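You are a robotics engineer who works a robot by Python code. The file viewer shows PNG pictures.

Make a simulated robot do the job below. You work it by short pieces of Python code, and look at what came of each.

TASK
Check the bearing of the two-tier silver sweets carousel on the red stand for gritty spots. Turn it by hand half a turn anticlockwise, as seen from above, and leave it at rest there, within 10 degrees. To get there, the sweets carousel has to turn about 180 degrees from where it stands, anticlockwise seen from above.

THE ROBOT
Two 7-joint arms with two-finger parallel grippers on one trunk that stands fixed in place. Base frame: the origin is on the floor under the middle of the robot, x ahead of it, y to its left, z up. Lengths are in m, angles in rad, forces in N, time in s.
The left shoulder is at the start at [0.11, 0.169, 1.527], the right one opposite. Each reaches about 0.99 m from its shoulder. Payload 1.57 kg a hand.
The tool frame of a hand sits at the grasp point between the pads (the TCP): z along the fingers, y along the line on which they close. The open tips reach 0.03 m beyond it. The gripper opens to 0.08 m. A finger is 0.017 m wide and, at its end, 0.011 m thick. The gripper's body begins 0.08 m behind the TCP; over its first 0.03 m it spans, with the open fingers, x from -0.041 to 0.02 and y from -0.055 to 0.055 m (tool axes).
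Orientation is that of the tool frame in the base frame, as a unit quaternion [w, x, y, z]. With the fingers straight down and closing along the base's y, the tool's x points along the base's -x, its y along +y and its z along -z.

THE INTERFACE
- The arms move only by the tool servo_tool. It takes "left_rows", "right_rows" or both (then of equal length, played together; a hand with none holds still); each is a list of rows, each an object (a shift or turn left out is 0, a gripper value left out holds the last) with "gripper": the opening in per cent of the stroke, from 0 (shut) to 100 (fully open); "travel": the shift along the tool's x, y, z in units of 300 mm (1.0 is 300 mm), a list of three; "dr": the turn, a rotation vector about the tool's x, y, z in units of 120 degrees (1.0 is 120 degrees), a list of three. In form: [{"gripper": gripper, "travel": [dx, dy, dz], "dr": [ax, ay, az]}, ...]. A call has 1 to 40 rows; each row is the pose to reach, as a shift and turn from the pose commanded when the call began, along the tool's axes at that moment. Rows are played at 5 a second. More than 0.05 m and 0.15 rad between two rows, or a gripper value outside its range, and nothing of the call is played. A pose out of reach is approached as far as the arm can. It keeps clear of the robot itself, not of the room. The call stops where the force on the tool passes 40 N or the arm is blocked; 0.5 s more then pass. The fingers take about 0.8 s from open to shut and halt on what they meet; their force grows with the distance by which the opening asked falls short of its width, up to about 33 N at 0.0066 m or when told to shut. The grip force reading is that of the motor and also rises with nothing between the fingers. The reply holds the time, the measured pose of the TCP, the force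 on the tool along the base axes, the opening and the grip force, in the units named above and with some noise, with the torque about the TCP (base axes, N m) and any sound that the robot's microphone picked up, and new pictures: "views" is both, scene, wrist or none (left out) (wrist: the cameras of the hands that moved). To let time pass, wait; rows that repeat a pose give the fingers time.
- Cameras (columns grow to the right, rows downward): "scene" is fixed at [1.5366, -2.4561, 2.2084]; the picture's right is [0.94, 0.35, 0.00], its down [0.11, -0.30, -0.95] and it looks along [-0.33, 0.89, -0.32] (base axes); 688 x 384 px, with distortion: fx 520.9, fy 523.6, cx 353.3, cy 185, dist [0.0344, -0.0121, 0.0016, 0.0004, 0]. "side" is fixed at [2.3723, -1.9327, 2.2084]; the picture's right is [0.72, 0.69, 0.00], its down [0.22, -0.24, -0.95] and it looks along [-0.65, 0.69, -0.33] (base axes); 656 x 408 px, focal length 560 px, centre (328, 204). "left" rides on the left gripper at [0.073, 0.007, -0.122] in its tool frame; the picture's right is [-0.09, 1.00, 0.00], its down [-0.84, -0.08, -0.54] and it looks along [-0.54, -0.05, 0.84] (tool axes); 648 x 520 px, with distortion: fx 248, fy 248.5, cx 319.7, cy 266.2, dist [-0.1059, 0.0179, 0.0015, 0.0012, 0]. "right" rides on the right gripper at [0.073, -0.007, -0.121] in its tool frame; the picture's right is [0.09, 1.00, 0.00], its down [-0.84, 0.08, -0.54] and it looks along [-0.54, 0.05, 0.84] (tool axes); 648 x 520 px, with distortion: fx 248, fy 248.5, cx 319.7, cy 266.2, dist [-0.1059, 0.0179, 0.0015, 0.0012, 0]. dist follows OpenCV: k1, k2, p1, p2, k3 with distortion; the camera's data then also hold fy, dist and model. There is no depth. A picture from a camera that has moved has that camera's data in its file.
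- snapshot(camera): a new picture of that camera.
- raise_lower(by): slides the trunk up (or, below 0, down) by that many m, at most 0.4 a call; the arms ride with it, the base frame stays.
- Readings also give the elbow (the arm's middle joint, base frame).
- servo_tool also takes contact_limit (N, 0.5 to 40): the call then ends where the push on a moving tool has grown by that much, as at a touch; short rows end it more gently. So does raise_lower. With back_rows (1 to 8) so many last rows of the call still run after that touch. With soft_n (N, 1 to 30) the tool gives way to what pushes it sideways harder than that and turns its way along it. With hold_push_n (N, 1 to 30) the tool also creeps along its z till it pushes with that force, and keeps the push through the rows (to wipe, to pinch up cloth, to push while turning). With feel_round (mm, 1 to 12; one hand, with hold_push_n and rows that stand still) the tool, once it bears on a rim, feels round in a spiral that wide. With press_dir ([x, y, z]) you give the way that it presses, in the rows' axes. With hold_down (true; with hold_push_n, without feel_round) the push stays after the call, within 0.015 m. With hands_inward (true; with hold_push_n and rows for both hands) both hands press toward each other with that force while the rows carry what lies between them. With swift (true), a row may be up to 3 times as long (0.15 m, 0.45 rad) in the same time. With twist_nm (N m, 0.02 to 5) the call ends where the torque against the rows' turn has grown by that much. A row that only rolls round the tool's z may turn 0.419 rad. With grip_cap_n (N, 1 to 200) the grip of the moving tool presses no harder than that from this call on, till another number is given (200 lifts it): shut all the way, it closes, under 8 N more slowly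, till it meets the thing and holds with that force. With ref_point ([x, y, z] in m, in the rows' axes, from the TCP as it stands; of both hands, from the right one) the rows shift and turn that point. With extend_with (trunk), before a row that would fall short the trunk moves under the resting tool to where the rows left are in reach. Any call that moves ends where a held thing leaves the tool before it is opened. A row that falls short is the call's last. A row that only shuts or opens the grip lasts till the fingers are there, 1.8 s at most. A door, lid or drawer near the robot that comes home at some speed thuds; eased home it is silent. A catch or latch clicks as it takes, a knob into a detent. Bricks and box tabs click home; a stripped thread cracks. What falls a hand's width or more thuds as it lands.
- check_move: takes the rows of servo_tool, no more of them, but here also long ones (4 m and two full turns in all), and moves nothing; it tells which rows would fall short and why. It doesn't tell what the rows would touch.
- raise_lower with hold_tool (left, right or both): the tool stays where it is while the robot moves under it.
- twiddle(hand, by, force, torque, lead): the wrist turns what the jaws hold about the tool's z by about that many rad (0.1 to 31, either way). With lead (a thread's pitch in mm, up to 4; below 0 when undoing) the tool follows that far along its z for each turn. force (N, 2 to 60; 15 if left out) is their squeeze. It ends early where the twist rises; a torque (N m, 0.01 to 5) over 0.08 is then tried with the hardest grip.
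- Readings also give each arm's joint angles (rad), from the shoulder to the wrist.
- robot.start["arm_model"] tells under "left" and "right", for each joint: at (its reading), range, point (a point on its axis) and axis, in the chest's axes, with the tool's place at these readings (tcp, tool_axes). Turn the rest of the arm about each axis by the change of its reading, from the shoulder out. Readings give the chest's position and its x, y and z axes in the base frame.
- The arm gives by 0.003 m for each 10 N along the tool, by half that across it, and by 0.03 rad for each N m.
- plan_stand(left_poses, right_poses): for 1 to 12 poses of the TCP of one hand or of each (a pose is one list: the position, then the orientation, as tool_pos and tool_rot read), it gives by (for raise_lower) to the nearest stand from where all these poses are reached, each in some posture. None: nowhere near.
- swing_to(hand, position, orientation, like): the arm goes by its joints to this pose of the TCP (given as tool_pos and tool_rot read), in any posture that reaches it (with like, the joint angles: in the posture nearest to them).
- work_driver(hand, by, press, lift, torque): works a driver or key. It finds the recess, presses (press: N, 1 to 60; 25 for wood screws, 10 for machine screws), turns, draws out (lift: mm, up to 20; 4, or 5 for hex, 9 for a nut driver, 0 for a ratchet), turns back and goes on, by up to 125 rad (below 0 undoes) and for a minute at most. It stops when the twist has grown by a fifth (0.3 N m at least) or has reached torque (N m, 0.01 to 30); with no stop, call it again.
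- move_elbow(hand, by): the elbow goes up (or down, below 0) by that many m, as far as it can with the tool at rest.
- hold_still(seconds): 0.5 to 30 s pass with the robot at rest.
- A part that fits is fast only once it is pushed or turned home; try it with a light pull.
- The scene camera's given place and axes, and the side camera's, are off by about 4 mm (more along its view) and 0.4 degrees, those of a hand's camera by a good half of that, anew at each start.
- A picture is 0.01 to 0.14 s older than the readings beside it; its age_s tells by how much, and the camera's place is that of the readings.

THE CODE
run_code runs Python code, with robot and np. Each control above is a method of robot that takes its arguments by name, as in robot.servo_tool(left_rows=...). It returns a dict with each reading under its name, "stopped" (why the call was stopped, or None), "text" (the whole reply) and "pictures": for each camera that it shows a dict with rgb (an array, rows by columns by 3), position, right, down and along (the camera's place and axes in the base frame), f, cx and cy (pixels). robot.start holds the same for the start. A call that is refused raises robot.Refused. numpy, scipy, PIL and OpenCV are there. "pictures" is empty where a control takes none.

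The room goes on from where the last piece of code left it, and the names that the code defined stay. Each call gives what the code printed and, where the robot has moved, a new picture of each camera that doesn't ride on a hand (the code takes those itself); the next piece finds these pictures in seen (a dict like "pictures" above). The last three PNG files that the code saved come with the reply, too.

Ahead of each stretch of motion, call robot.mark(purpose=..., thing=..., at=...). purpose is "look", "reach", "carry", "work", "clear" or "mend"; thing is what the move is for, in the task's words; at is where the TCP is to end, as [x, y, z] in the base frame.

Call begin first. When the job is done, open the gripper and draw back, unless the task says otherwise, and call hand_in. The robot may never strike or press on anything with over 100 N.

Request:
begin()

```text
The code runs in /workdir/runs/start0.
clock: 0.0
left_tool_pos: [0.6563, 0.1693, 1.2737]
left_tool_rot: [0.0, 0.001, 1.0, 0.001]
left_force: [-0.2, 0.6, 0.3]
left_wrist_torque: [0.01, 0.0, 0.0]
left_grip_width: 0.08
left_grip_force: 0.0
left_joint angles: [0.829, 0.651, -0.51, 0.082, 0.372, -0.691, 0.342]
left_elbow: [0.4693, 0.2351, 1.4927]
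right_tool_pos: [0.6227, -0.3561, 1.1864]
right_tool_rot: [-0.001, 0.0, 1.0, 0.0]
right_force: [-0.8, 0.5, 0.3]
right_wrist_torque: [0.0, 0.0, -0.01]
right_grip_width: 0.0798
right_grip_force: 0.0
right_joint angles: [1.223, 0.524, -0.583, 0.126, 0.003, -0.689, -0.056]
right_elbow: [0.4278, -0.3445, 1.4041]
trunk travel left (down, up): [-0.84, 0.05]
chest position: [0.0052, -0.001, 1.4408]
chest axes: [[1.0, 0.0, -0.0032], [0.0, 1.0, 0.0004], [0.0032, -0.0004, 1.0]]
at 0 s; pictures: scene, side
```

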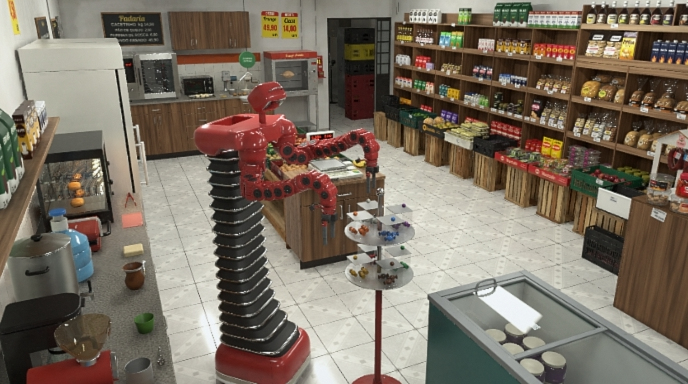

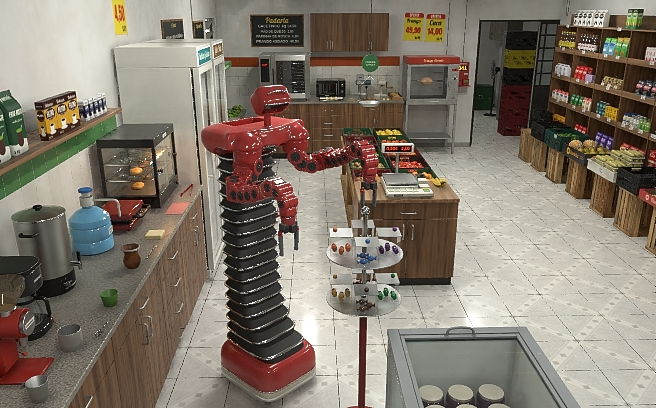

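```python
import cv2, json
from PIL import Image
print({k:(v if k not in ('pictures',) else list(v)) for k,v in robot.start.items() if k not in ('text','pictures')})
P={}
for c in ['scene','side','left','right']:
    r=robot.snapshot(camera=c)
    P[c]=r['pictures'][c]
    print(c,{k:v for k,v in P[c].items() if k!='rgb'})
def crop(p,box,s,name):
    im=Image.fromarray(p['rgb']).crop(box); im=im.resize((im.width*s,im.height*s),Image.LANCZOS); im.save(name); return im
a=crop(P['scene'],(320,165,440,305),7,'a.png')
b=crop(P['side'],(305,190,425,330),7,'b.png')
im=Image.new('RGB',(1680,980)); im.paste(a,(0,0)); im.paste(b,(840,0)); im.save('ab.png')
crop(P['left'],(0,0,648,520),2,'l.png');crop(P['right'],(0,0,648,520),2,'r.png')
```

```text
{'stopped': None, 'clock': 0.0, 'left_tool_pos': [0.6563, 0.1693, 1.2737], 'left_tool_rot': [0.0, 0.001, 1.0, 0.001], 'left_force': [-0.2, 0.6, 0.3], 'left_wrist_torque': [0.01, 0.0, 0.0], 'left_grip_width': 0.08, 'left_grip_force': 0.0, 'left_joint angles': [0.829, 0.651, -0.51, 0.082, 0.372, -0.691, 0.342], 'left_elbow': [0.4693, 0.2351, 1.4927], 'right_tool_pos': [0.6227, -0.3561, 1.1864], 'right_tool_rot': [-0.001, 0.0, 1.0, 0.0], 'right_force': [-0.8, 0.5, 0.3], 'right_wrist_torque': [0.0, 0.0, -0.01], 'right_grip_width': 0.0798, 'right_grip_force': 0.0, 'right_joint angles': [1.223, 0.524, -0.583, 0.126, 0.003, -0.689, -0.056], 'right_elbow': [0.4278, -0.3445, 1.4041], 'trunk travel left (down, up)': [-0.84, 0.05], 'chest position': [0.0052, -0.001, 1.4408], 'chest axes': [[1.0, 0.0, -0.0032], [0.0, 1.0, 0.0004], [0.0032, -0.0004, 1.0]], 'arm_model': {'left': {'at': [0.82868, 0.65118, -0.50876, 0.08238, 0.37193, -0.6915, 0.34226], 'range': [[-2.46091, 2.46091], [-0.41888, 0.64577], [-0.62832, 0.62832], [-0.29671, 0.64577], [-2.86234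, 2.86234], [-0.68068, 0.68068], [-3.00197, 3.00197]], 'point': [[0.1051, 0.17, 0.0858], [0.1667, 0.2366, -0.0601], [0.2548, 0.2914, -0.0195], [0.4652, 0.2345, 0.0521], [0.5125, 0.2176, 0.0802], [0.6455, 0.1702, 0.0524], [0.646, 0.1701, -0.0076]], 'axis': [[-0.0032, 0.0004, 1.0], [2.2109, -2.0277, 0.008], [-0.5107, -0.5496, 1.854], [-0.5814, -3.7478, -1.2711], [-0.8216, 0.2932, -0.4888], [-1.0071, -2.8259, -0.0024], [-0.0069, 0.0016, 1.0]], 'slides': [False, False, False, False, False, False, False], 'tcp': [0.647, 0.1699, -0.1626], 'tool_axes': [[-1.0, 0.0001, -0.0069], [0.0001, 1.0, -0.0016], [0.0069, -0.0016, -1.0]]}, 'right': {'at': [1.22382, 0.52447, -0.58294, 0.12479, 0.00314, -0.68958, -0.05637], 'range': [[-2.46091, 2.46091], [-0.41888, 0.64577], [-0.62832, 0.62832], [-0.29671, 0.64577], [-2.86234, 2.86234], [-0.68068, 0.68068], [-3.00197, 3.00197]], 'point': [[0.1051, -0.1687, 0.086], [0.1324, -0.2428, -0.0775], [0.1981, -0.3314, -0.0769], [0.4217, -0.3443, -0.0335], [0.472, -0.3471, -0.0058], [0.613, -0.3551, -0.0343], [0.6134, -0.3551, -0.0943]], 'axis': [[0.0032, -0.0004, -1.0], [-2.8212, -1.0203, -0.0086], [0.0081, -0.0055, -2.0], [-0.2316, -3.9933, 0.0101], [0.8745, -0.0495, 0.4825], [-0.1691, -2.9952, -0.0007], [0.0056, -0.0001, -1.0]], 'slides': [False, False, False, False, False, False, False], 'tcp': [0.6142, -0.3551, -0.2493], 'tool_axes': [[-1.0, 0.0, -0.0056], [0.0, 1.0, -0.0001], [0.0056, -0.0001, -1.0]]}}}
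scene {'position': array([ 1.5366, -2.4561,  2.2084]), 'right': array([0.9373, 0.3485, 0.    ]), 'down': array([ 0.111 , -0.2984, -0.948 ]), 'along': array([-0.3304,  0.8885, -0.3184]), 'f': 520.9, 'cx': 353.3, 'cy': 185.0, 'fy': 523.6, 'dist': array([ 0.0344, -0.0121,  0.0016,  0.0004,  0.    ]), 'model': 'radial', 'age_s': 0.124}
side {'position': array([ 2.3723, -1.9327,  2.2084]), 'right': array([0.7246, 0.6891, 0.    ]), 'down': array([ 0.2243, -0.2358, -0.9456]), 'along': array([-0.6516,  0.6852, -0.3254]), 'f': 560.5, 'cx': 328.0, 'cy': 204.0, 'age_s': 0.139}
left {'position': array([0.5832, 0.1767, 1.3944]), 'right': array([ 0.0924,  0.9957, -0.0015]), 'down': array([ 0.8357, -0.0768,  0.5438]), 'along': array([ 0.5414, -0.0515, -0.8392]), 'f': 248.0, 'cx': 319.7, 'cy': 266.2, 'fy': 248.5, 'dist': array([-0.1059,  0.0179,  0.0015,  0.0012,  0.    ]), 'model': 'radial', 'age_s': 0.134}
right {'position': array([ 0.5512, -0.3627,  1.308 ]), 'right': array([-0.0894,  0.996 ,  0.0017]), 'down': array([0.8371, 0.0742, 0.5419]), 'along': array([ 0.5397,  0.0498, -0.8404]), 'f': 248.0, 'cx': 319.7, 'cy': 266.2, 'fy': 248.5, 'dist': array([-0.1059,  0.0179,  0.0015,  0.0012,  0.    ]), 'model': 'radial', 'age_s': 0.113}
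at 0 s; pictures: ab.png, l.png, r.png
```

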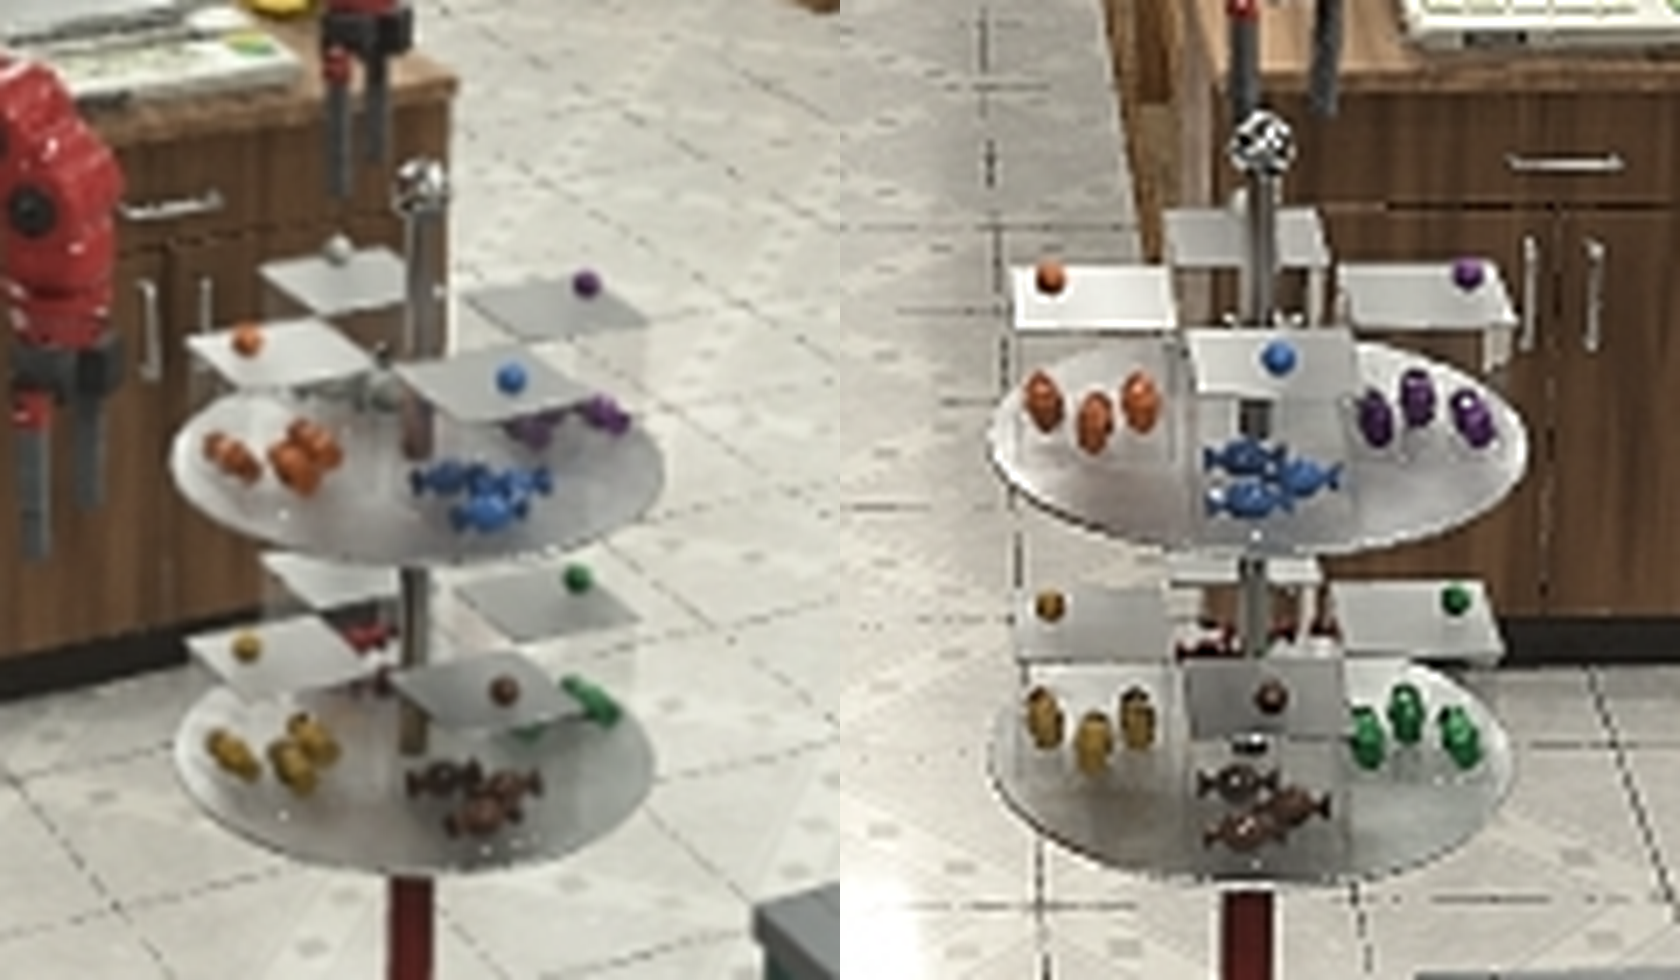

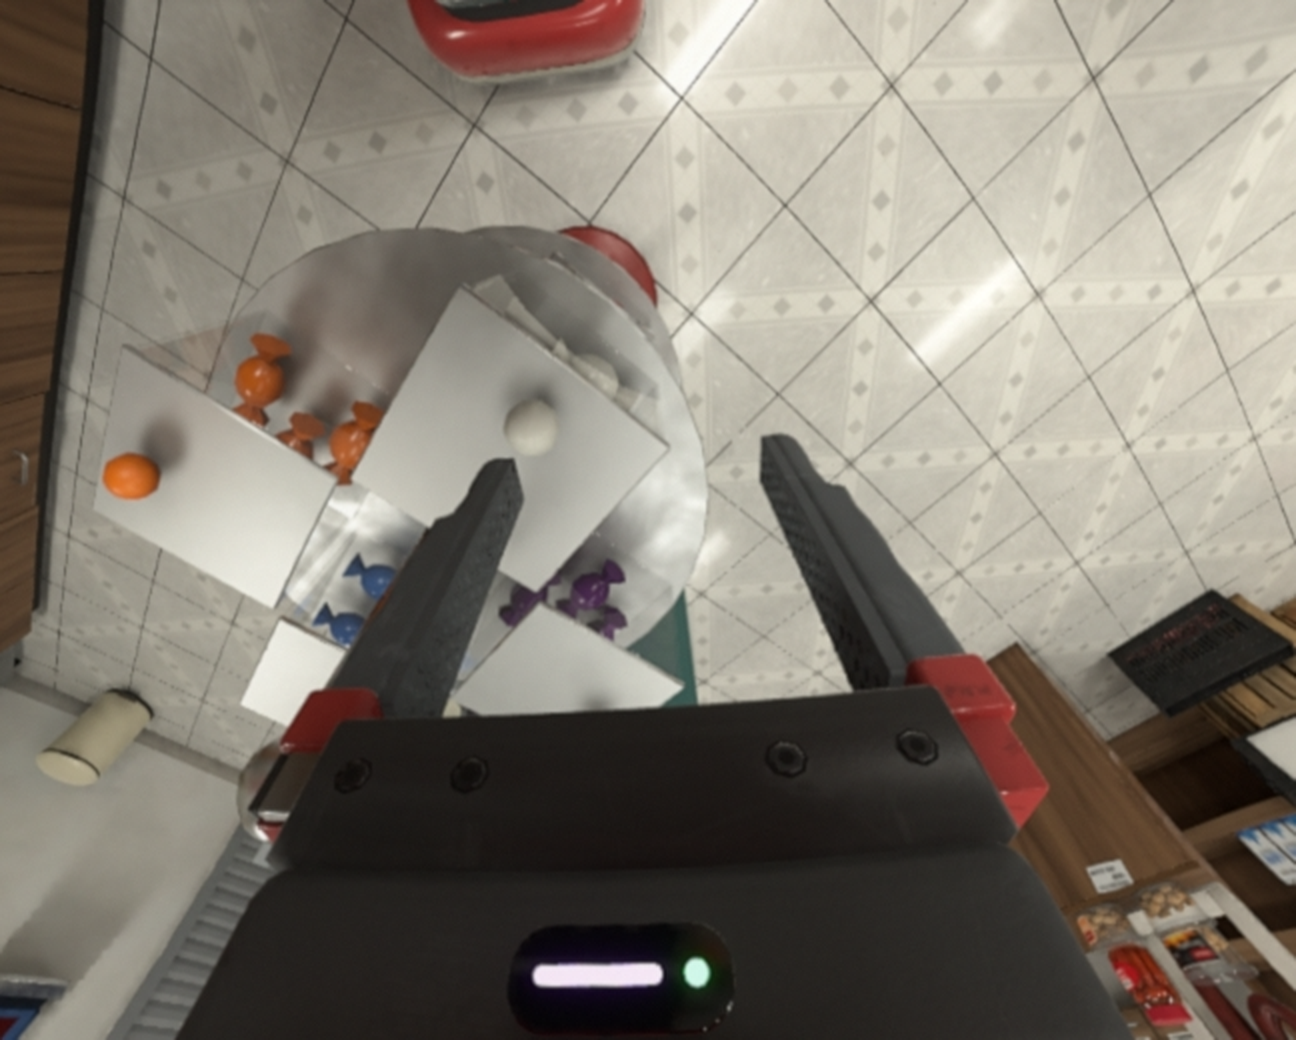

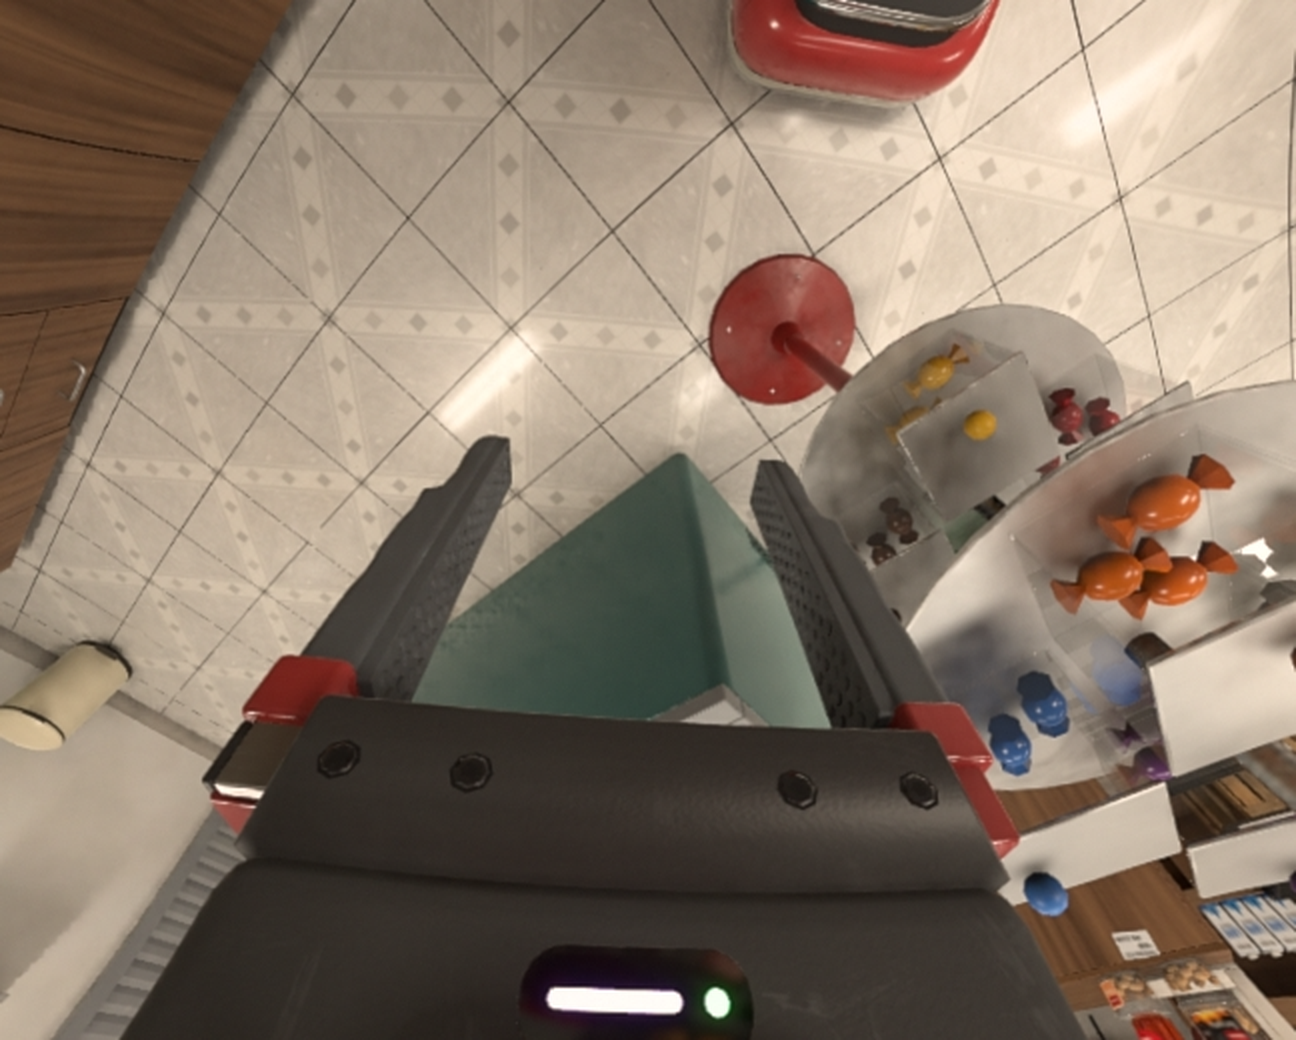

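```python
from scipy.spatial.transform import Rotation as Rot
from scipy.optimize import least_squares
def KD(p):
    K=np.array([[p['f'],0,p['cx']],[0,p.get('fy',p['f']),p['cy']],[0,0,1.]]); return K,np.array(p.get('dist',np.zeros(5)),float)
def ray(p,uv):
    K,D=KD(p)
    n=cv2.undistortPointsIter(np.array([[uv]],float),K,D,None,None,(3,100,1e-10))[0,0]
    d=n[0]*p['right']+n[1]*p['down']+p['along']; return np.array(p['position']),d/np.linalg.norm(d)
def proj(p,X):
    X=np.atleast_2d(X)-p['position']; c=np.stack([X@p['right'],X@p['down'],X@p['along']],1)
    K,D=KD(p); return cv2.projectPoints(c,np.zeros(3),np.zeros(3),K,D)[0][:,0]
def tri(obs):
    A=np.zeros((3,3));b=np.zeros(3)
    for p,uv in obs:
        o,d=ray(p,uv); M=np.eye(3)-np.outer(d,d); A+=M;b+=M@o
    X=np.linalg.solve(A,b)
    r=least_squares(lambda X:np.concatenate([proj(p,X)[0]-uv for p,uv in obs]),X)
    return r.x.round(4),r.fun.round(1)
sc=lambda x,y:(P['scene'],np.array([320+x/7-.5,165+y/7-.5]))
sd=lambda x,y:(P['side'],np.array([305+(x-840)/7-.5,190+y/7-.5]))
L=lambda x,y:(P['left'],np.array([x/2-.5,y/2-.5]))
R=lambda x,y:(P['right'],np.array([x/2-.5,y/2-.5]))
obs={'ball':[sc(421,186),sd(1263,143)],
'orange':[sc(246,341),sd(1051,277),L(131,476)],
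'blue':[sc(511,379),sd(1279,357),R(1046,894)],
'purple':[sc(586,284),sd(1467,273)],
'white':[sc(338,251),L(532,427)],
'yellow':[sc(246,647),sd(1050,605),R(980,425)],
'brown':[sc(505,691),sd(1271,697)],
'green':[sc(577,578),sd(1455,599)]}
for k,o in obs.items(): print(k,*tri(o), tri(o[:2])[0])
for h in ['left','right']:
    t=np.array(robot.start[h+'_tool_pos'])
    for s in (-1,1):
        X=t+[0,s*0.045,-0.03]
        print(h,s,(proj(P['scene'],X)[0]+.5-[320,165])*7,(proj(P['side'],X)[0]+.5-[305,190])*7+[840,0], (proj(P[h],X)[0]+.5)*2)
```

```text
ball [0.7666 0.0109 1.3109] [-0.  -0.5 -0.   0.4] [0.7666 0.0109 1.3109]
orange [ 0.651 -0.074  1.204] [-1.3 -0.8  0.3  0.7  0.1  0.1] [ 0.6641 -0.0905  1.2123]
blue [ 0.8623 -0.0822  1.2005] [-0.8  0.4  0.1  2.2  0.3  0.4] [ 0.8688 -0.0918  1.2121]
purple [0.8704 0.1081 1.2145] [-0.1 -0.9 -0.1  0.8] [0.8704 0.1081 1.2145]
white [0.6524 0.125  1.2002] [-1.8  0.4  0.1  0.2] [0.6524 0.125  1.2002]
yellow [ 0.6553 -0.085   0.9535] [-1.3  0.1 -0.6  1.5  0.4  0.6] [ 0.6642 -0.0903  0.9626]
brown [ 0.8706 -0.0936  0.965 ] [-0.1 -1.  -0.1  0.9] [ 0.8706 -0.0936  0.965 ]
green [0.8701 0.1102 0.9657] [-0.1 -0.8 -0.1  0.7] [0.8701 0.1102 0.9657]
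left -1 [330.1611628  202.88990661] [1244.84514283  159.88053554] [508.86366704 484.3413307 ]
left 1 [366.14463738 168.15506624] [1323.55527316  129.96002536] [773.41891156 462.2378626 ]
right -1 [ 28.52318951 564.60529907] [675.44924696 475.25909255] [506.28348644 458.16348399]
right 1 [ 80.10744092 512.52509076] [777.09776538 434.26649842] [771.01545916 479.45373514]
at 0 s; pictures: none, as the robot has not moved
```

```python
def avg(c,n=6):
    ps=[robot.snapshot(camera=c)['pictures'][c] for _ in range(n)]
    p=dict(ps[0]); p['rgb']=np.mean([q['rgb'] for q in ps],0).round().astype(np.uint8)
    for k in ['position','right','down','along']: p[k]=np.mean([q[k] for q in ps],0)
    return p
P0={c:avg(c) for c in P}
a=crop(P0['scene'],(360,180,400,240),14,'a.png')
b=crop(P0['side'],(345,198,385,258),14,'b.png')
im=Image.new('RGB',(1120,840)); im.paste(a,(0,0)); im.paste(b,(560,0)); im.save('ab.png')
crop(P0['left'],(30,100,380,450),3,'l.png');crop(P0['right'],(340,110,648,480),3,'r.png')
def pert(p,v):
    q=dict(p);M=Rot.from_rotvec(v[:3]).as_matrix()
    for k in ['right','down','along']: q[k]=M@p[k]
    q['position']=p['position']+v[3:]; return q
cams=['scene','side','left','right']
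def cname(p): return [c for c in cams if P[c] is p][0]
idx={'purple':(0,0),'white':(1,0),'orange':(2,0),'blue':(3,0),'green':(0,1),'yellow':(2,1),'brown':(3,1)}
def pt(x,k):
    if k=='ball': return np.array([x[0],x[1],x[6]])
    i,t=idx[k];a=x[2]+i*np.pi/2
    return np.array([x[0]+x[3]*np.cos(a),x[1]+x[3]*np.sin(a),x[4+t]])
def res(x):
    Q={c:pert(P[c],x[7+6*i:13+6*i]) for i,c in enumerate(cams)}
    r=[]
    for k,o in obs.items():
        for p,uv in o: r+=list((proj(Q[cname(p)],pt(x,k))[0]-uv)/0.4)
    for i,c in enumerate(cams):
        s=1 if i<2 else .55
        r+=list(x[7+6*i:10+6*i]/(s*0.005))+list(x[10+6*i:13+6*i]/(s*0.003))
    return np.array(r)
fit=least_squares(res,np.r_[.756,.02,.78,.143,1.2,.95,1.3,np.zeros(24)])
print(fit.x[:7].round(4),np.degrees(fit.x[2]),np.sqrt(np.diag(np.linalg.inv(fit.jac.T@fit.jac)))[:7].round(4)); print(fit.fun.round(1))
C=fit.x[:2]
def q2R(q): return Rot.from_quat([q[1],q[2],q[3],q[0]])
def R2q(r): q=r.as_quat(); return [float(q[3]),float(q[0]),float(q[1]),float(q[2])]
Rdown=q2R([0,0,1,0])
def yaw(a): return Rot.from_rotvec([0,0,np.radians(a)])*Rdown
for z in [1.28,1.30,1.33,1.36,1.38]:
    for h in ['left','right']:
        r=robot.plan_stand(**{h+'_poses':[[C[0],C[1],z]+R2q(yaw(0))]})
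        print(z,h,r['text'])
```

```text
[0.7567 0.0209 0.7856 0.1454 1.1995 0.9489 1.2987] 45.012358528950166 [0.0014 0.0014 0.0031 0.0005 0.0015 0.002  0.0023]
[ 0.3  0.8 -0.1 -0.7  0.1  0.1 -0.3  0.3 -0.   0.1  0.1 -0.4 -0.1  0.2
  0.2 -0.2  0.2 -0.3  0.6  0.2 -0.6  0.  -0.1  0.1  0.1 -0.1 -0.3 -0.2
  0.  -0.  -0.4 -0.2 -0.1  0.3  0.1  0.2  0.2  0.1 -0.3  0.1  0.5 -0.1
  0.  -0.1 -0.7 -0.3  0.   0.1 -0.2 -0.1 -0.2 -0.2  0.1  0.6 -0.4  0.4
 -0.   0.3  0.5 -0.6  0.5 -0.3]
1.28 left by: None
1.28 right by: None
1.3 left by: None
1.3 right by: None
1.33 left by: None
1.33 right by: None
1.36 left by: None
1.36 right by: None
1.38 left by: None
1.38 right by: None
at 0 s; pictures: scene, side, ab.png, l.png, r.png
```

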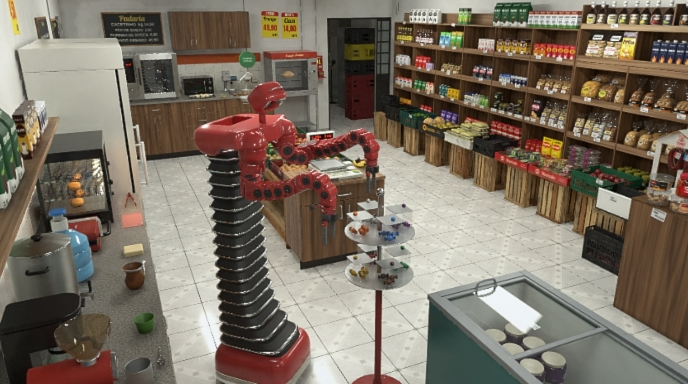

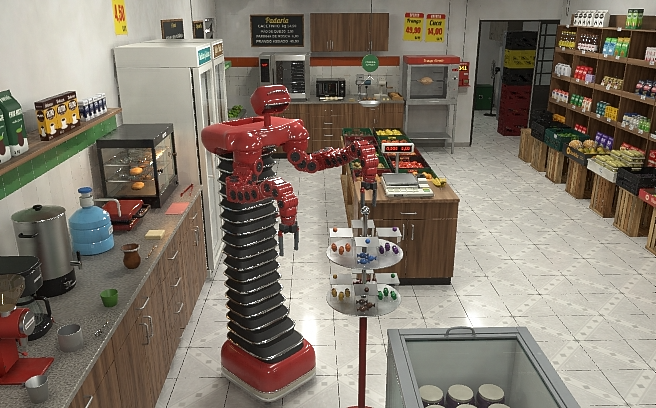

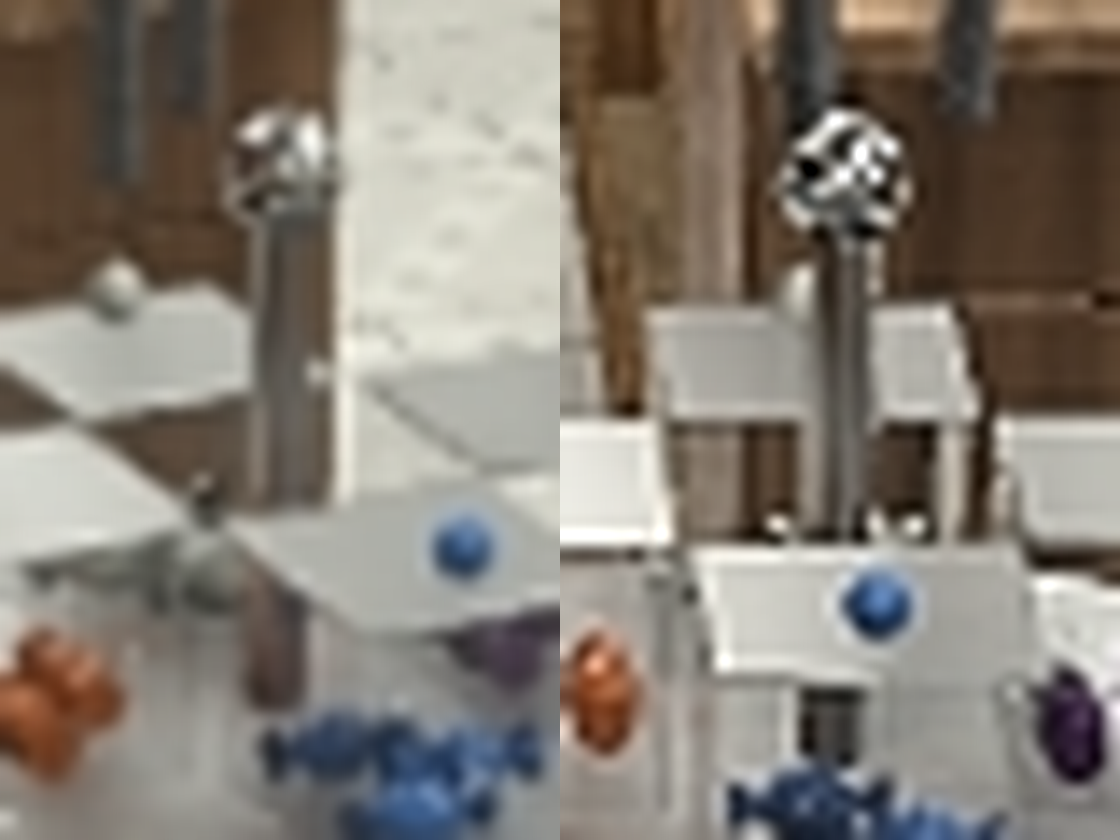

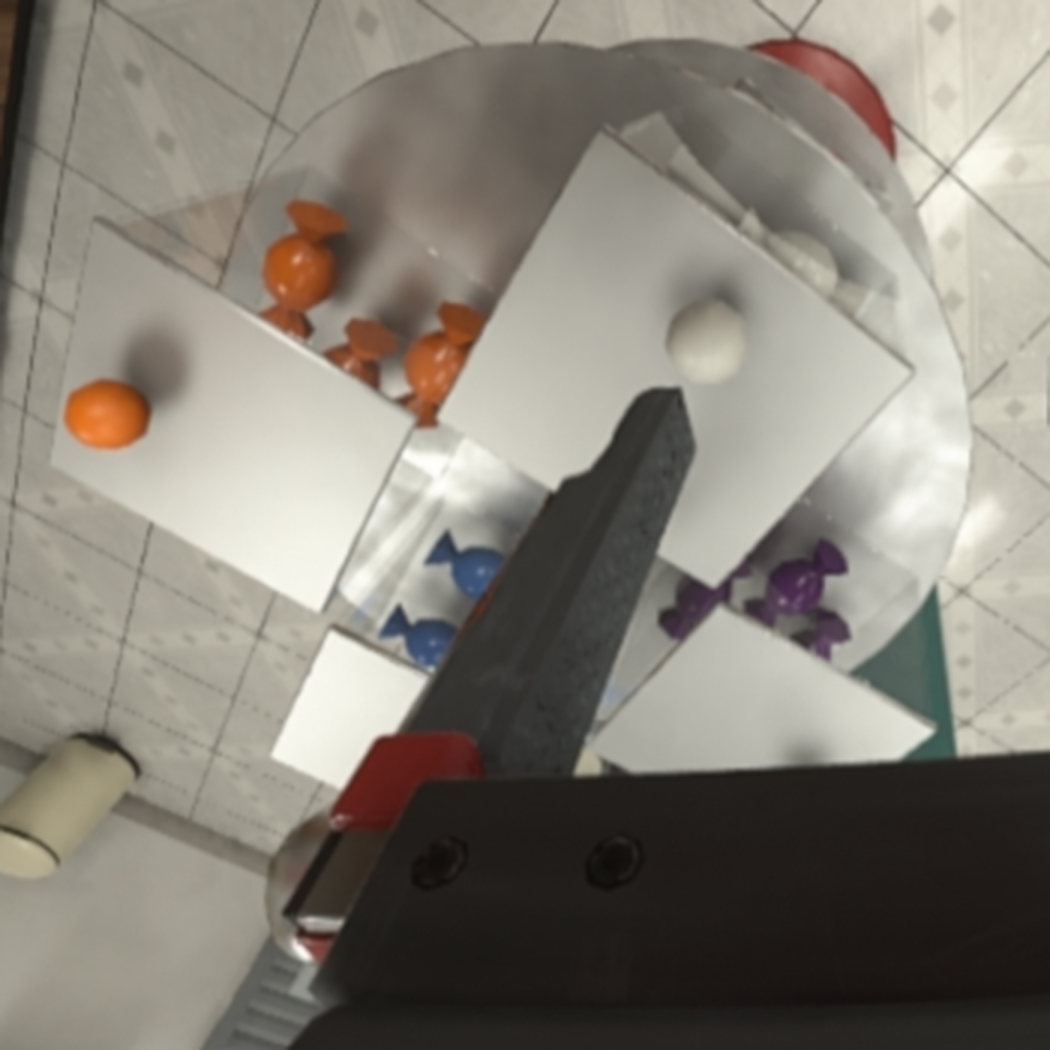

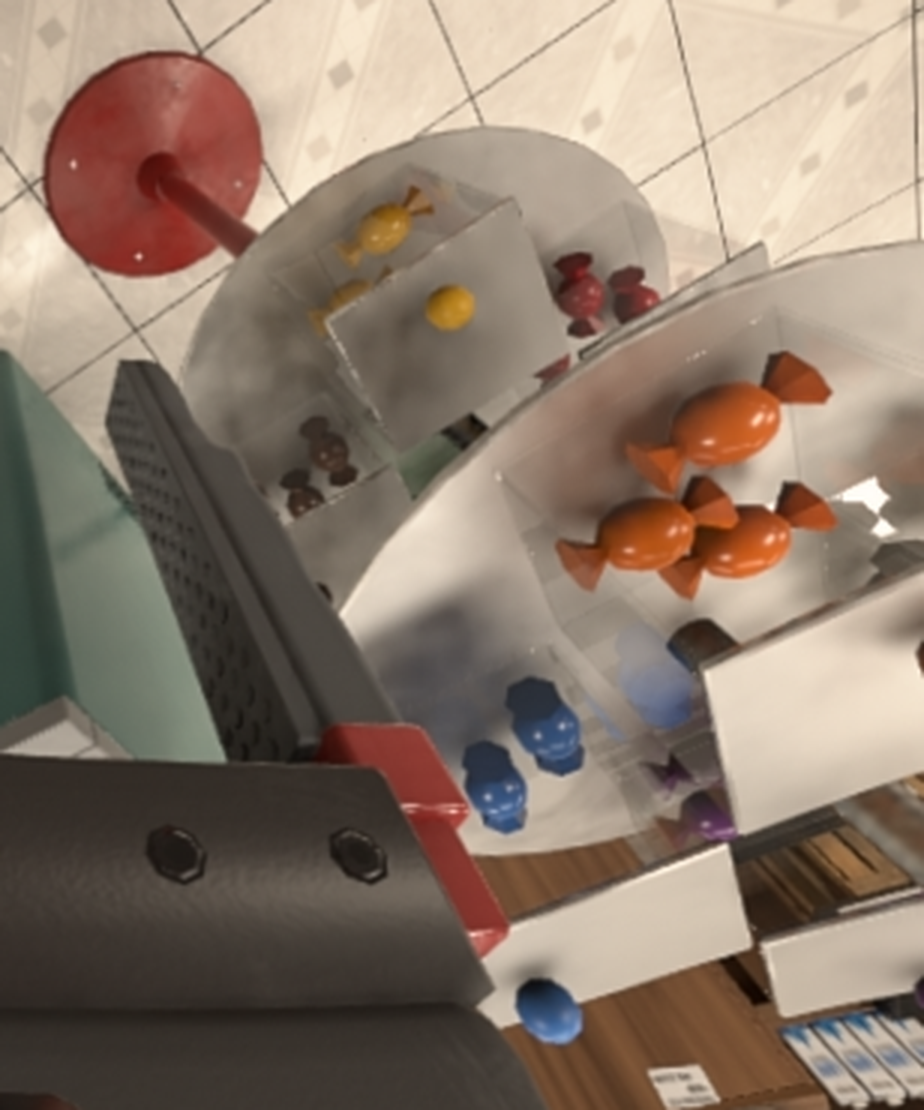

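```python
AM=robot.start['arm_model']
def fk(h,q,chest=None,axes=None,pts=False):
    m=AM[h]; Rm=np.eye(3); t=np.zeros(3); PP=[]
    for i in range(7):
        p=np.array(m['point'][i]); PP.append(Rm@p+t)
        Ri=Rot.from_rotvec(np.array(m['axis'][i])*(q[i]-m['at'][i])).as_matrix()
        t=t+Rm@(p-Ri@p); Rm=Rm@Ri
    chest=np.array(robot.start['chest position'] if chest is None else chest); A=np.array(robot.start['chest axes'] if axes is None else axes).T
    pos=chest+A@(Rm@np.array(m['tcp'])+t); Rt=A@Rm@np.array(m['tool_axes']).T
    if pts: return pos,Rt,[chest+A@p for p in PP]
    return pos,Rt
for h in ['left','right']:
    print(fk(h,robot.start[h+'_joint angles'],pts=True))
rng=np.random.default_rng(0)
ch0=np.array(robot.start['chest position'])
for h in ['left','right']:
  lo,hi=np.array(AM[h]['range']).T
  for z in [1.28,1.30,1.32,1.36]:
    best=None
    for k in range(8):
        def f(q):
            p,Rt=fk(h,q,ch0+[0,0,0.05]); return np.r_[(p-[C[0],C[1],z])*100,Rt[:,2]-[0,0,-1]]
        s=least_squares(f,rng.uniform(lo,hi),bounds=(lo,hi),max_nfev=100)
        if best is None or s.cost<best.cost: best=s
    p,Rt=fk(h,best.x,ch0+[0,0,0.05]); print(h,z,p.round(3),np.degrees(np.arccos(-Rt[2,2])).round(1),Rt[:,2].round(2),best.x.round(2))
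Q={c:pert(P[c],fit.x[7+6*i:13+6*i]) for i,c in enumerate(cams)}
L3=lambda x,y:(Q['left'],np.array([30+x/3-.5,100+y/3-.5]))
R3=lambda x,y:(Q['right'],np.array([340+x/3-.5,110+y/3-.5]))
def onz(o,z):
    a,d=ray(*o); return a+d*(z-a[2])/d[2]
up=[L3(300,132),L3(400,68),L3(520,41),L3(600,47),L3(969,450),L3(955,340),L3(938,580),L3(860,662),R3(345,610),R3(415,500),R3(580,362),R3(770,270),R3(915,241)]
lw=[R3(186,370),R3(255,238),R3(350,166),R3(480,126),R3(600,158),R3(665,245),L3(680,38),L3(780,60),L3(893,160)]
for e,z0 in ((up,1.08),(lw,.83)):
    s=least_squares(lambda x:[np.linalg.norm(onz(o,x[0])[:2]-C)-x[1] for o in e],[z0,.19]); print(s.x,s.fun.round(4))
    s=least_squares(lambda x:[np.linalg.norm(onz(o,x[0])[:2]-x[2:])-x[1] for o in e],[z0,.19,*C]); print(s.x,s.fun.round(4))
print('orange lid corner',tri([L3(52,462),R3(703,666)]),tri([L3(320,611),R3(735,838)]))
for o in [L3(605,128),L3(914,372),L3(715,588),L3(440,412),L3(95,220),L3(412,420)]:
    X=onz(o,1.187); print(X.round(3),np.linalg.norm(X[:2]-C).round(3),np.degrees(np.arctan2(X[1]-C[1],X[0]-C[0])).round(1))
```

```text
(array([0.65128411, 0.16829478, 1.27543489]), array([[-1.0000237 ,  0.00188534,  0.00261934],
       [ 0.00189425,  0.99999873, -0.00131563],
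       [-0.00262166, -0.00131135, -1.00002599]]), [array([0.11057456, 0.16896568, 1.52633168]), array([0.17168635, 0.2356436 , 1.3802612 ]), array([0.25991344, 0.29047164, 1.42054719]), array([0.47050347, 0.23310969, 1.49121765]), array([0.51793688, 0.21611484, 1.51903474]), array([0.65070437, 0.16853365, 1.49044054]), array([0.65094752, 0.16845058, 1.43043861])])
(array([ 0.62008955, -0.35542247,  1.18994755]), array([[-9.99984701e-01, -5.13488668e-04,  8.48146930e-03],
       [-5.02064813e-04,  9.99999317e-01,  1.13273436e-03],
       [-8.48204444e-03,  1.12841865e-03, -9.99984276e-01]]), [array([ 0.1105752, -0.1697344,  1.5263962]), array([ 0.1374127 , -0.24374702,  1.3627792 ]), array([ 0.20318738, -0.33229372,  1.36298453]), array([ 0.4269588 , -0.34505725,  1.40553936]), array([ 0.47722979, -0.34784959,  1.43329337]), array([ 0.61827005, -0.35568753,  1.40494416]), array([ 0.61884293, -0.35561351,  1.34494529])])
left 1.28 [0.757 0.021 1.28 ] 12.2 [ 0.21 -0.05 -0.98] [-0.08  0.53 -0.07  0.15  0.   -0.66 -2.61]
left 1.3 [0.757 0.021 1.3  ] 12.9 [ 0.22 -0.05 -0.97] [-0.08  0.55 -0.07  0.15  0.01 -0.67 -1.74]
left 1.32 [0.757 0.021 1.32 ] 13.8 [ 0.23 -0.05 -0.97] [-0.08  0.56 -0.07  0.15  0.02 -0.68  2.97]
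left 1.36 [0.757 0.021 1.36 ] 16.2 [ 0.27 -0.06 -0.96] [-0.08  0.59 -0.07  0.14  0.03 -0.68 -2.75]
right 1.28 [0.757 0.021 1.28 ] 19.7 [ 0.32  0.1  -0.94] [-0.12  0.53 -0.08  0.16  0.   -0.62  2.8 ]
right 1.3 [0.757 0.021 1.3  ] 20.5 [ 0.34  0.1  -0.94] [-0.12  0.54 -0.08  0.16  0.01 -0.63  2.72]
right 1.32 [0.757 0.021 1.32 ] 21.5 [ 0.35  0.1  -0.93] [-0.12  0.55 -0.08  0.16  0.01 -0.64  2.33]
right 1.36 [0.757 0.021 1.36 ] 24.1 [ 0.39  0.11 -0.91] [-0.11  0.57 -0.08  0.16  0.03 -0.64 -2.99]
[1.07622226 0.1887686 ] [ 0.0015  0.0001  0.0002 -0.0003 -0.0024 -0.0012  0.0008  0.0004 -0.0025
  0.0017  0.0007  0.0005  0.0006]
[1.07745871 0.18884352 0.75638724 0.01971788] [ 0.0002 -0.0007 -0.     -0.0003 -0.0015 -0.0002  0.0014  0.0005 -0.0027
  0.0017  0.0008  0.0005  0.0004]
[0.82781103 0.18928124] [-0.0022  0.0027  0.0011  0.0012 -0.0007  0.0017 -0.001  -0.0005 -0.0023]
[0.83023612 0.18755676 0.75399739 0.01866239] [-0.0017  0.0024  0.0004  0.0002 -0.0014  0.0015 -0.0016  0.0001  0.0002]
orange lid corner (array([ 0.6743, -0.1402,  1.1837]), array([ 0. , -0.7, -0.1,  0.5])) (array([ 0.754 , -0.0632,  1.1851]), array([-0.2,  1.3,  0.2, -1.1]))
[0.597 0.105 1.187] 0.18 152.2
[0.674 0.18  1.187] 0.18 117.4
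[0.751 0.103 1.187] 0.083 93.7
[0.672 0.028 1.187] 0.085 175.1
[ 0.598 -0.059  1.187] 0.178 -153.3
[0.674 0.017 1.187] 0.083 -177.5
at 0 s; pictures: none, as the robot has not moved
```

```python
B=np.array([0.7565,0.0205,1.2987])
sh=np.array([0.1106,0.169]); u=(B[:2]-sh)/np.linalg.norm(B[:2]-sh)
def ori(tilt,y): return Rot.from_rotvec(np.radians(tilt)*np.array([u[1],-u[0],0]))*yaw(y)
print(ori(15,0).as_matrix()[:,2])
def mkrows(p0,R0,poses,g=None):
    rows=[]
    for p,Rr in poses:
        d={'travel':(R0.inv().apply(p-p0)/0.3).tolist(),'dr':((R0.inv()*Rr).as_rotvec()/np.radians(120)).tolist()}
        if g is not None: d['gripper']=g
        rows.append(d)
    return rows
p0=np.array(robot.start['left_tool_pos']);R0=q2R(robot.start['left_tool_rot'])
for tilt in [12,13,14,15,16,17,18,20]:
    Rg=ori(tilt,-56)
    pre=B+Rg.apply([0.035,0,-0.025])
    poses=[(pre,Rg),(B,Rg)]+[(B,ori(tilt,-56+a)) for a in (60,120,190)]
    print(tilt,robot.check_move(left_rows=mkrows(p0,R0,poses))['text'],'|',robot.plan_stand(left_poses=[list(map(float,p))+R2q(r) for p,r in poses])['text'])
```

```text
[ 0.2522383  -0.05799255 -0.96592583]
12 left hand would fall short: row 2, 3, 4, 5 (row 2: joint 2 at its end (1 is at the shoulder); short by 0.01 m and 0.0 rad; no clear posture reaches the last pose from here; it does with the tool turned by [0.175, -0.192, 0.052] rad about the base axes; with extend_with the robot looks for a place from which the rows are in reach) | by: None
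13 left hand would fall short: row 3, 4, 5 (row 3: joint 2 at its end (1 is at the shoulder); short by 0.002 m and 0.96 rad; no clear posture reaches the last pose from here; it does with the tool turned by [0.175, -0.192, 0.052] rad about the base axes; with extend_with the robot looks for a place from which the rows are in reach) | by: None
14 every row is in reach | by: 0.0
15 every row is in reach | by: 0.0
16 every row is in reach | by: 0.0
17 every row is in reach | by: 0.0
18 every row is in reach | by: 0.0
20 every row is in reach | by: 0.0
at 0 s; pictures: scene, side
```

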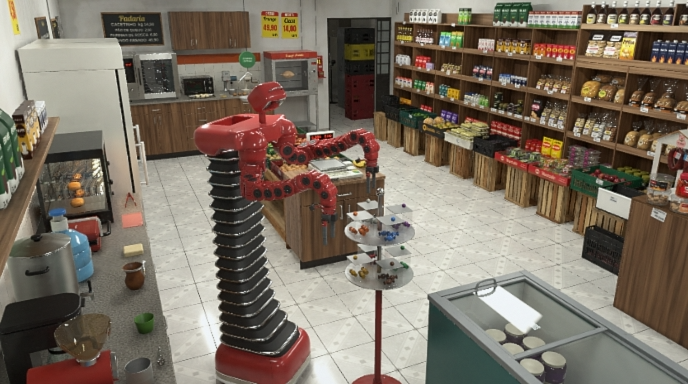

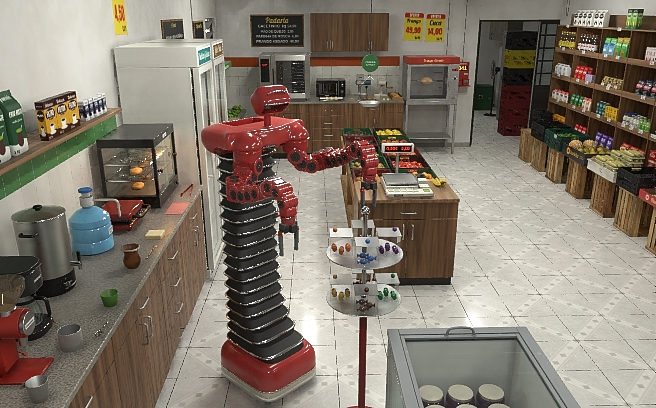

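```python
from scipy.spatial.transform import Slerp
TILT=15;Y0=-56
Rg=ori(TILT,Y0); pre=B+Rg.apply([0.032,0,-0.022])
def ease(n): 
    t=np.arange(1,n+1)/n; return t*t*(3-2*t)
def seg(pa,Ra,pb,Rb,n):
    S=Slerp([0,1],Rot.concatenate([Ra,Rb])); return [(pa+(pb-pa)*s,S(s)) for s in ease(n)]
poses=seg(p0,R0,pre,Rg,12)
def clear(p,Rr):
    f=np.array([p+Rr.apply([0,s*0.047,z]) for s in(-1,1) for z in np.linspace(-.08,.03,23)])
    return np.linalg.norm(f-B,axis=1).min()-0.022-0.011
cl=[round(clear(*x),3) for x in poses];print(cl)
rows=mkrows(p0,R0,poses,100)
t=robot.check_move(left_rows=rows)['text'];print(t)
if 'every row' in t and min(cl)>0.015:
    robot.mark(purpose='reach',thing='top ball of the sweets carousel',at=B.tolist())
    r1=robot.servo_tool(left_rows=rows); print(r1['text'])
    cmd=(pre,Rg)
    P1=avg('left'); crop(P1,(0,0,648,520),2,'l.png'); print((proj(P1,B)+.5)*2)
```

```text
[np.float64(0.108), np.float64(0.102), np.float64(0.094), np.float64(0.084), np.float64(0.074), np.float64(0.063), np.float64(0.052), np.float64(0.043), np.float64(0.035), np.float64(0.029), np.float64(0.025), np.float64(0.024)]
every row is in reach
clock: 3.7
left_tool_pos: [0.7301, 0.0486, 1.3154]
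left_tool_rot: [0.127, 0.465, 0.875, 0.034]
left_force: [-0.5, -0.6, 1.0]
left_wrist_torque: [0.03, 0.02, 0.03]
left_grip_width: 0.08
left_grip_force: 0.0
left_joint angles: [0.337, 0.607, -0.333, 0.124, 0.138, -0.667, -0.567]
left_elbow: [0.4956, 0.1401, 1.4891]
right_tool_pos: [0.6229, -0.3565, 1.1861]
right_tool_rot: [-0.001, 0.0, 1.0, 0.001]
right_force: [0.5, 0.8, 0.4]
right_wrist_torque: [0.02, -0.01, -0.03]
right_grip_width: 0.0798
right_grip_force: 0.0
right_joint angles: [1.222, 0.524, -0.581, 0.124, 0.003, -0.689, -0.056]
right_elbow: [0.4278, -0.3445, 1.4041]
left joints allow a turn about the tool's z of: [2.443, -3.491]
trunk travel left (down, up): [-0.84, 0.05]
chest position: [0.0055, -0.0015, 1.441]
chest axes: [[1.0, 0.0, -0.0033], [0.0, 1.0, 0.0008], [0.0033, -0.0008, 1.0]]
[[650.3779133  564.45483279]]
at 4 s; pictures: scene, side, l.png
```

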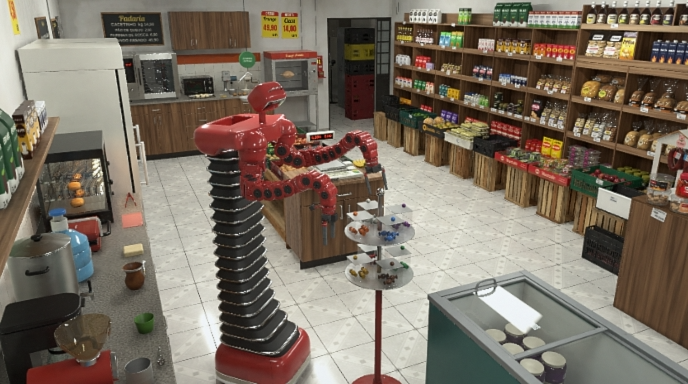

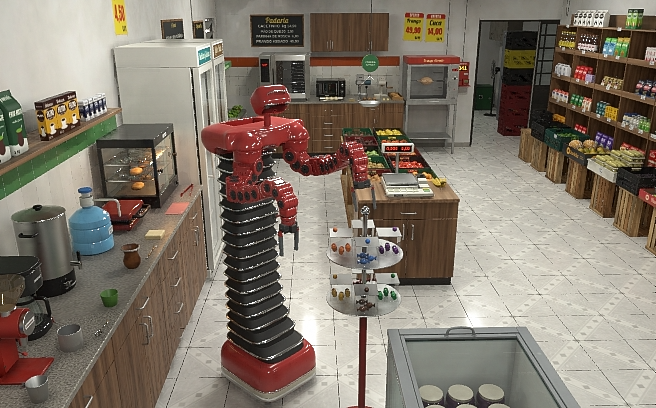

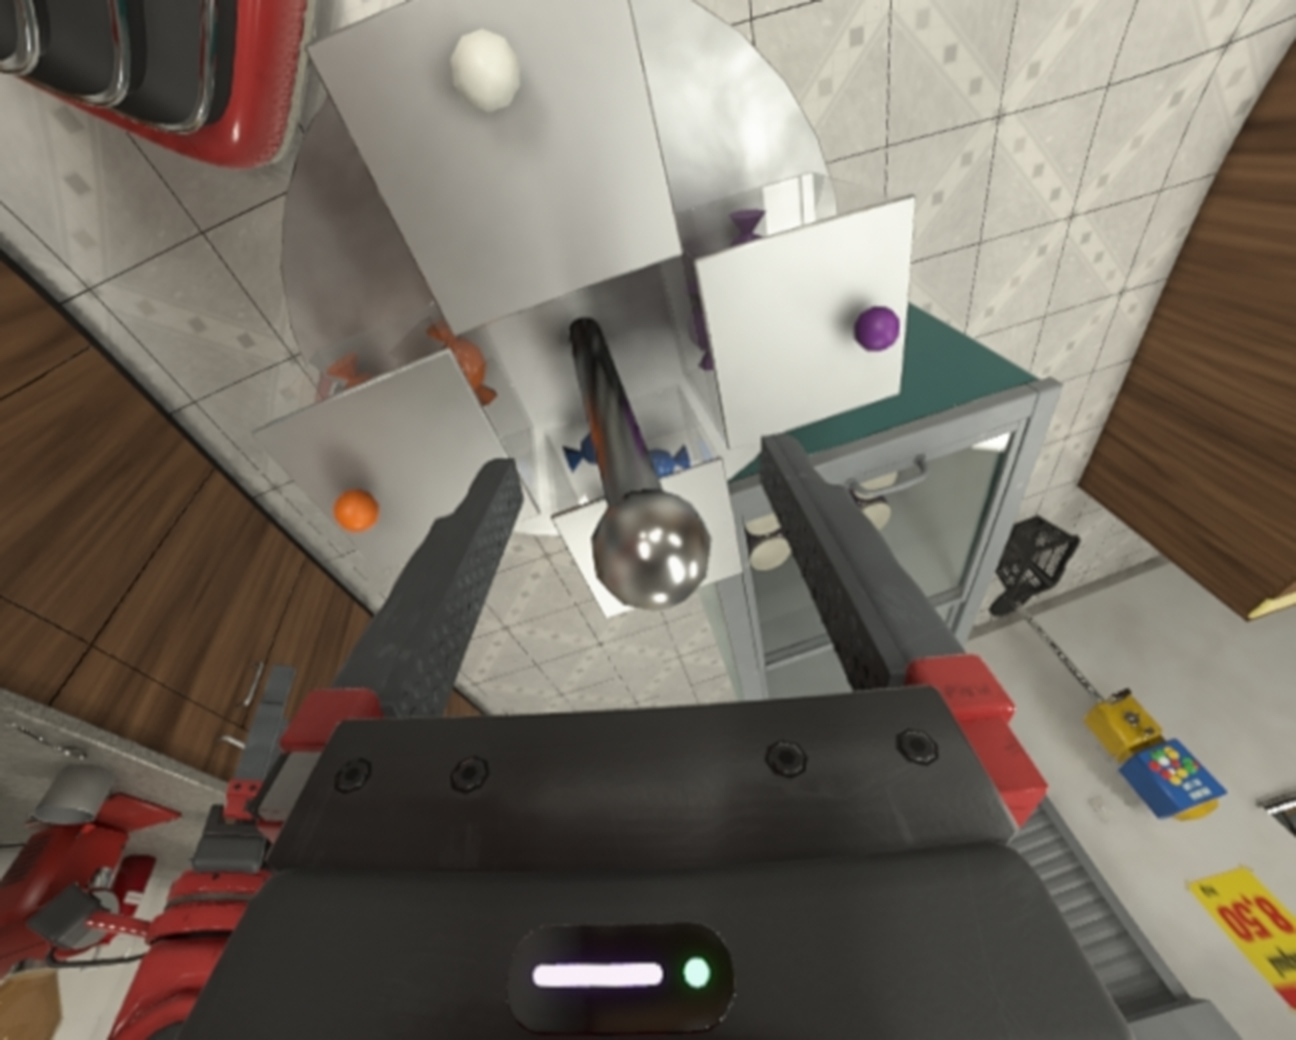

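```python
def toolpose(r,h='left'): return np.array(r[h+'_tool_pos']),q2R(r[h+'_tool_rot'])
def pertc(p,v):  # offsets in the camera's own axes
    A=np.stack([p['right'],p['down'],p['along']],1); return pert(p,np.r_[A@v[:3],A@v[3:]])
h2=lambda x,y:np.array([x/2-.5,y/2-.5])
o1={'ball':h2(651,549),'white':h2(486,71),'purple':h2(877,328),'orange':h2(356,510)}
tp1,tR1=toolpose(r1)
def res2(x):
    Q={c:pertc(P0[c],x[7+6*i:13+6*i]) for i,c in enumerate(cams)}
    r=[]
    for k,o in obs.items():
        for p,uv in o: r+=list((proj(Q[cname(p)],pt(x,k))[0]-uv)/0.4)
    q1=pertc(P1,x[19:25])
    for k,uv in o1.items(): r+=list((proj(q1,pt(x,k))[0]-uv)/0.5)
    r+=list((proj(q1,[x[0],x[1],x[4]-0.123])[0]-h2(585,333))/1.0)
    r+=list((proj(q1,tp1+tR1.apply([0,-.04,.03]))[0]-h2(518.5,477))/1.5)+list((proj(q1,tp1+tR1.apply([0,.04,.03]))[0]-h2(761,458.5))/1.5)
    for i,c in enumerate(cams):
        s=1 if i<2 else .55
        r+=list(x[7+6*i:10+6*i]/(s*0.005))+list(x[10+6*i:13+6*i]/(s*0.003))
    return np.array(r)
fit2=least_squares(res2,np.r_[fit.x[:7],np.zeros(24)])
print(fit2.x[:7].round(4),np.degrees(fit2.x[2]),np.sqrt(np.diag(np.linalg.inv(fit2.jac.T@fit2.jac)))[:7].round(4)); print(fit2.fun.round(1)); print(fit2.x[19:25].round(4))
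B2=pt(fit2.x,'ball'); q1=pertc(P1,fit2.x[19:25])
print('ball radius',np.linalg.norm(B2-q1['position'])*np.sin(np.arctan(58.5/2/248)),'in tool',tR1.inv().apply(B2-tp1), 'cmd err',tp1-pre,(Rg.inv()*tR1).as_rotvec())
crop(P1,(220,190,440,330),6,'l.png')
```

```text
[0.7573 0.0216 0.783  0.145  1.1975 0.9459 1.2942] 44.8634807789174 [0.0006 0.0005 0.0024 0.0005 0.0012 0.0016 0.0011]
[ 0.3  1.7 -0.1  0.2  0.3 -0.2 -0.  -0.1  0.4 -0.4 -0.1 -0.7 -0.2 -0.2
  0.3 -0.6  0.  -0.5  0.4 -0.1 -0.4 -0.2 -0.1 -0.6  0.4 -0.1  0.  -0.2
 -0.1  0.4 -0.6 -0.2 -0.2  0.3  0.   0.3  0.   0.2  0.1  0.4  0.  -0.3
  0.5  1.   0.5  0.9 -0.5 -1.  -0.6  0.4 -2.  -0.3 -0.4 -0.5  0.1 -0.1
  0.1  0.2 -0.9 -0.   0.3 -0.   0.2 -0.1 -0.2  0.8  1.1 -0.2  1.   0.9
  0.5  0.1 -0.8  1.  -1.   0.8]
[-0.0006  0.0023  0.003  -0.0004  0.0016  0.0015]
ball radius 0.02122057207492716 in tool [-0.03268208  0.00286463  0.02899764] cmd err [-0.0037331   0.00047349  0.00150172] [-0.00120836 -0.00164036 -0.00046909]
at 4 s; pictures: l.png
```

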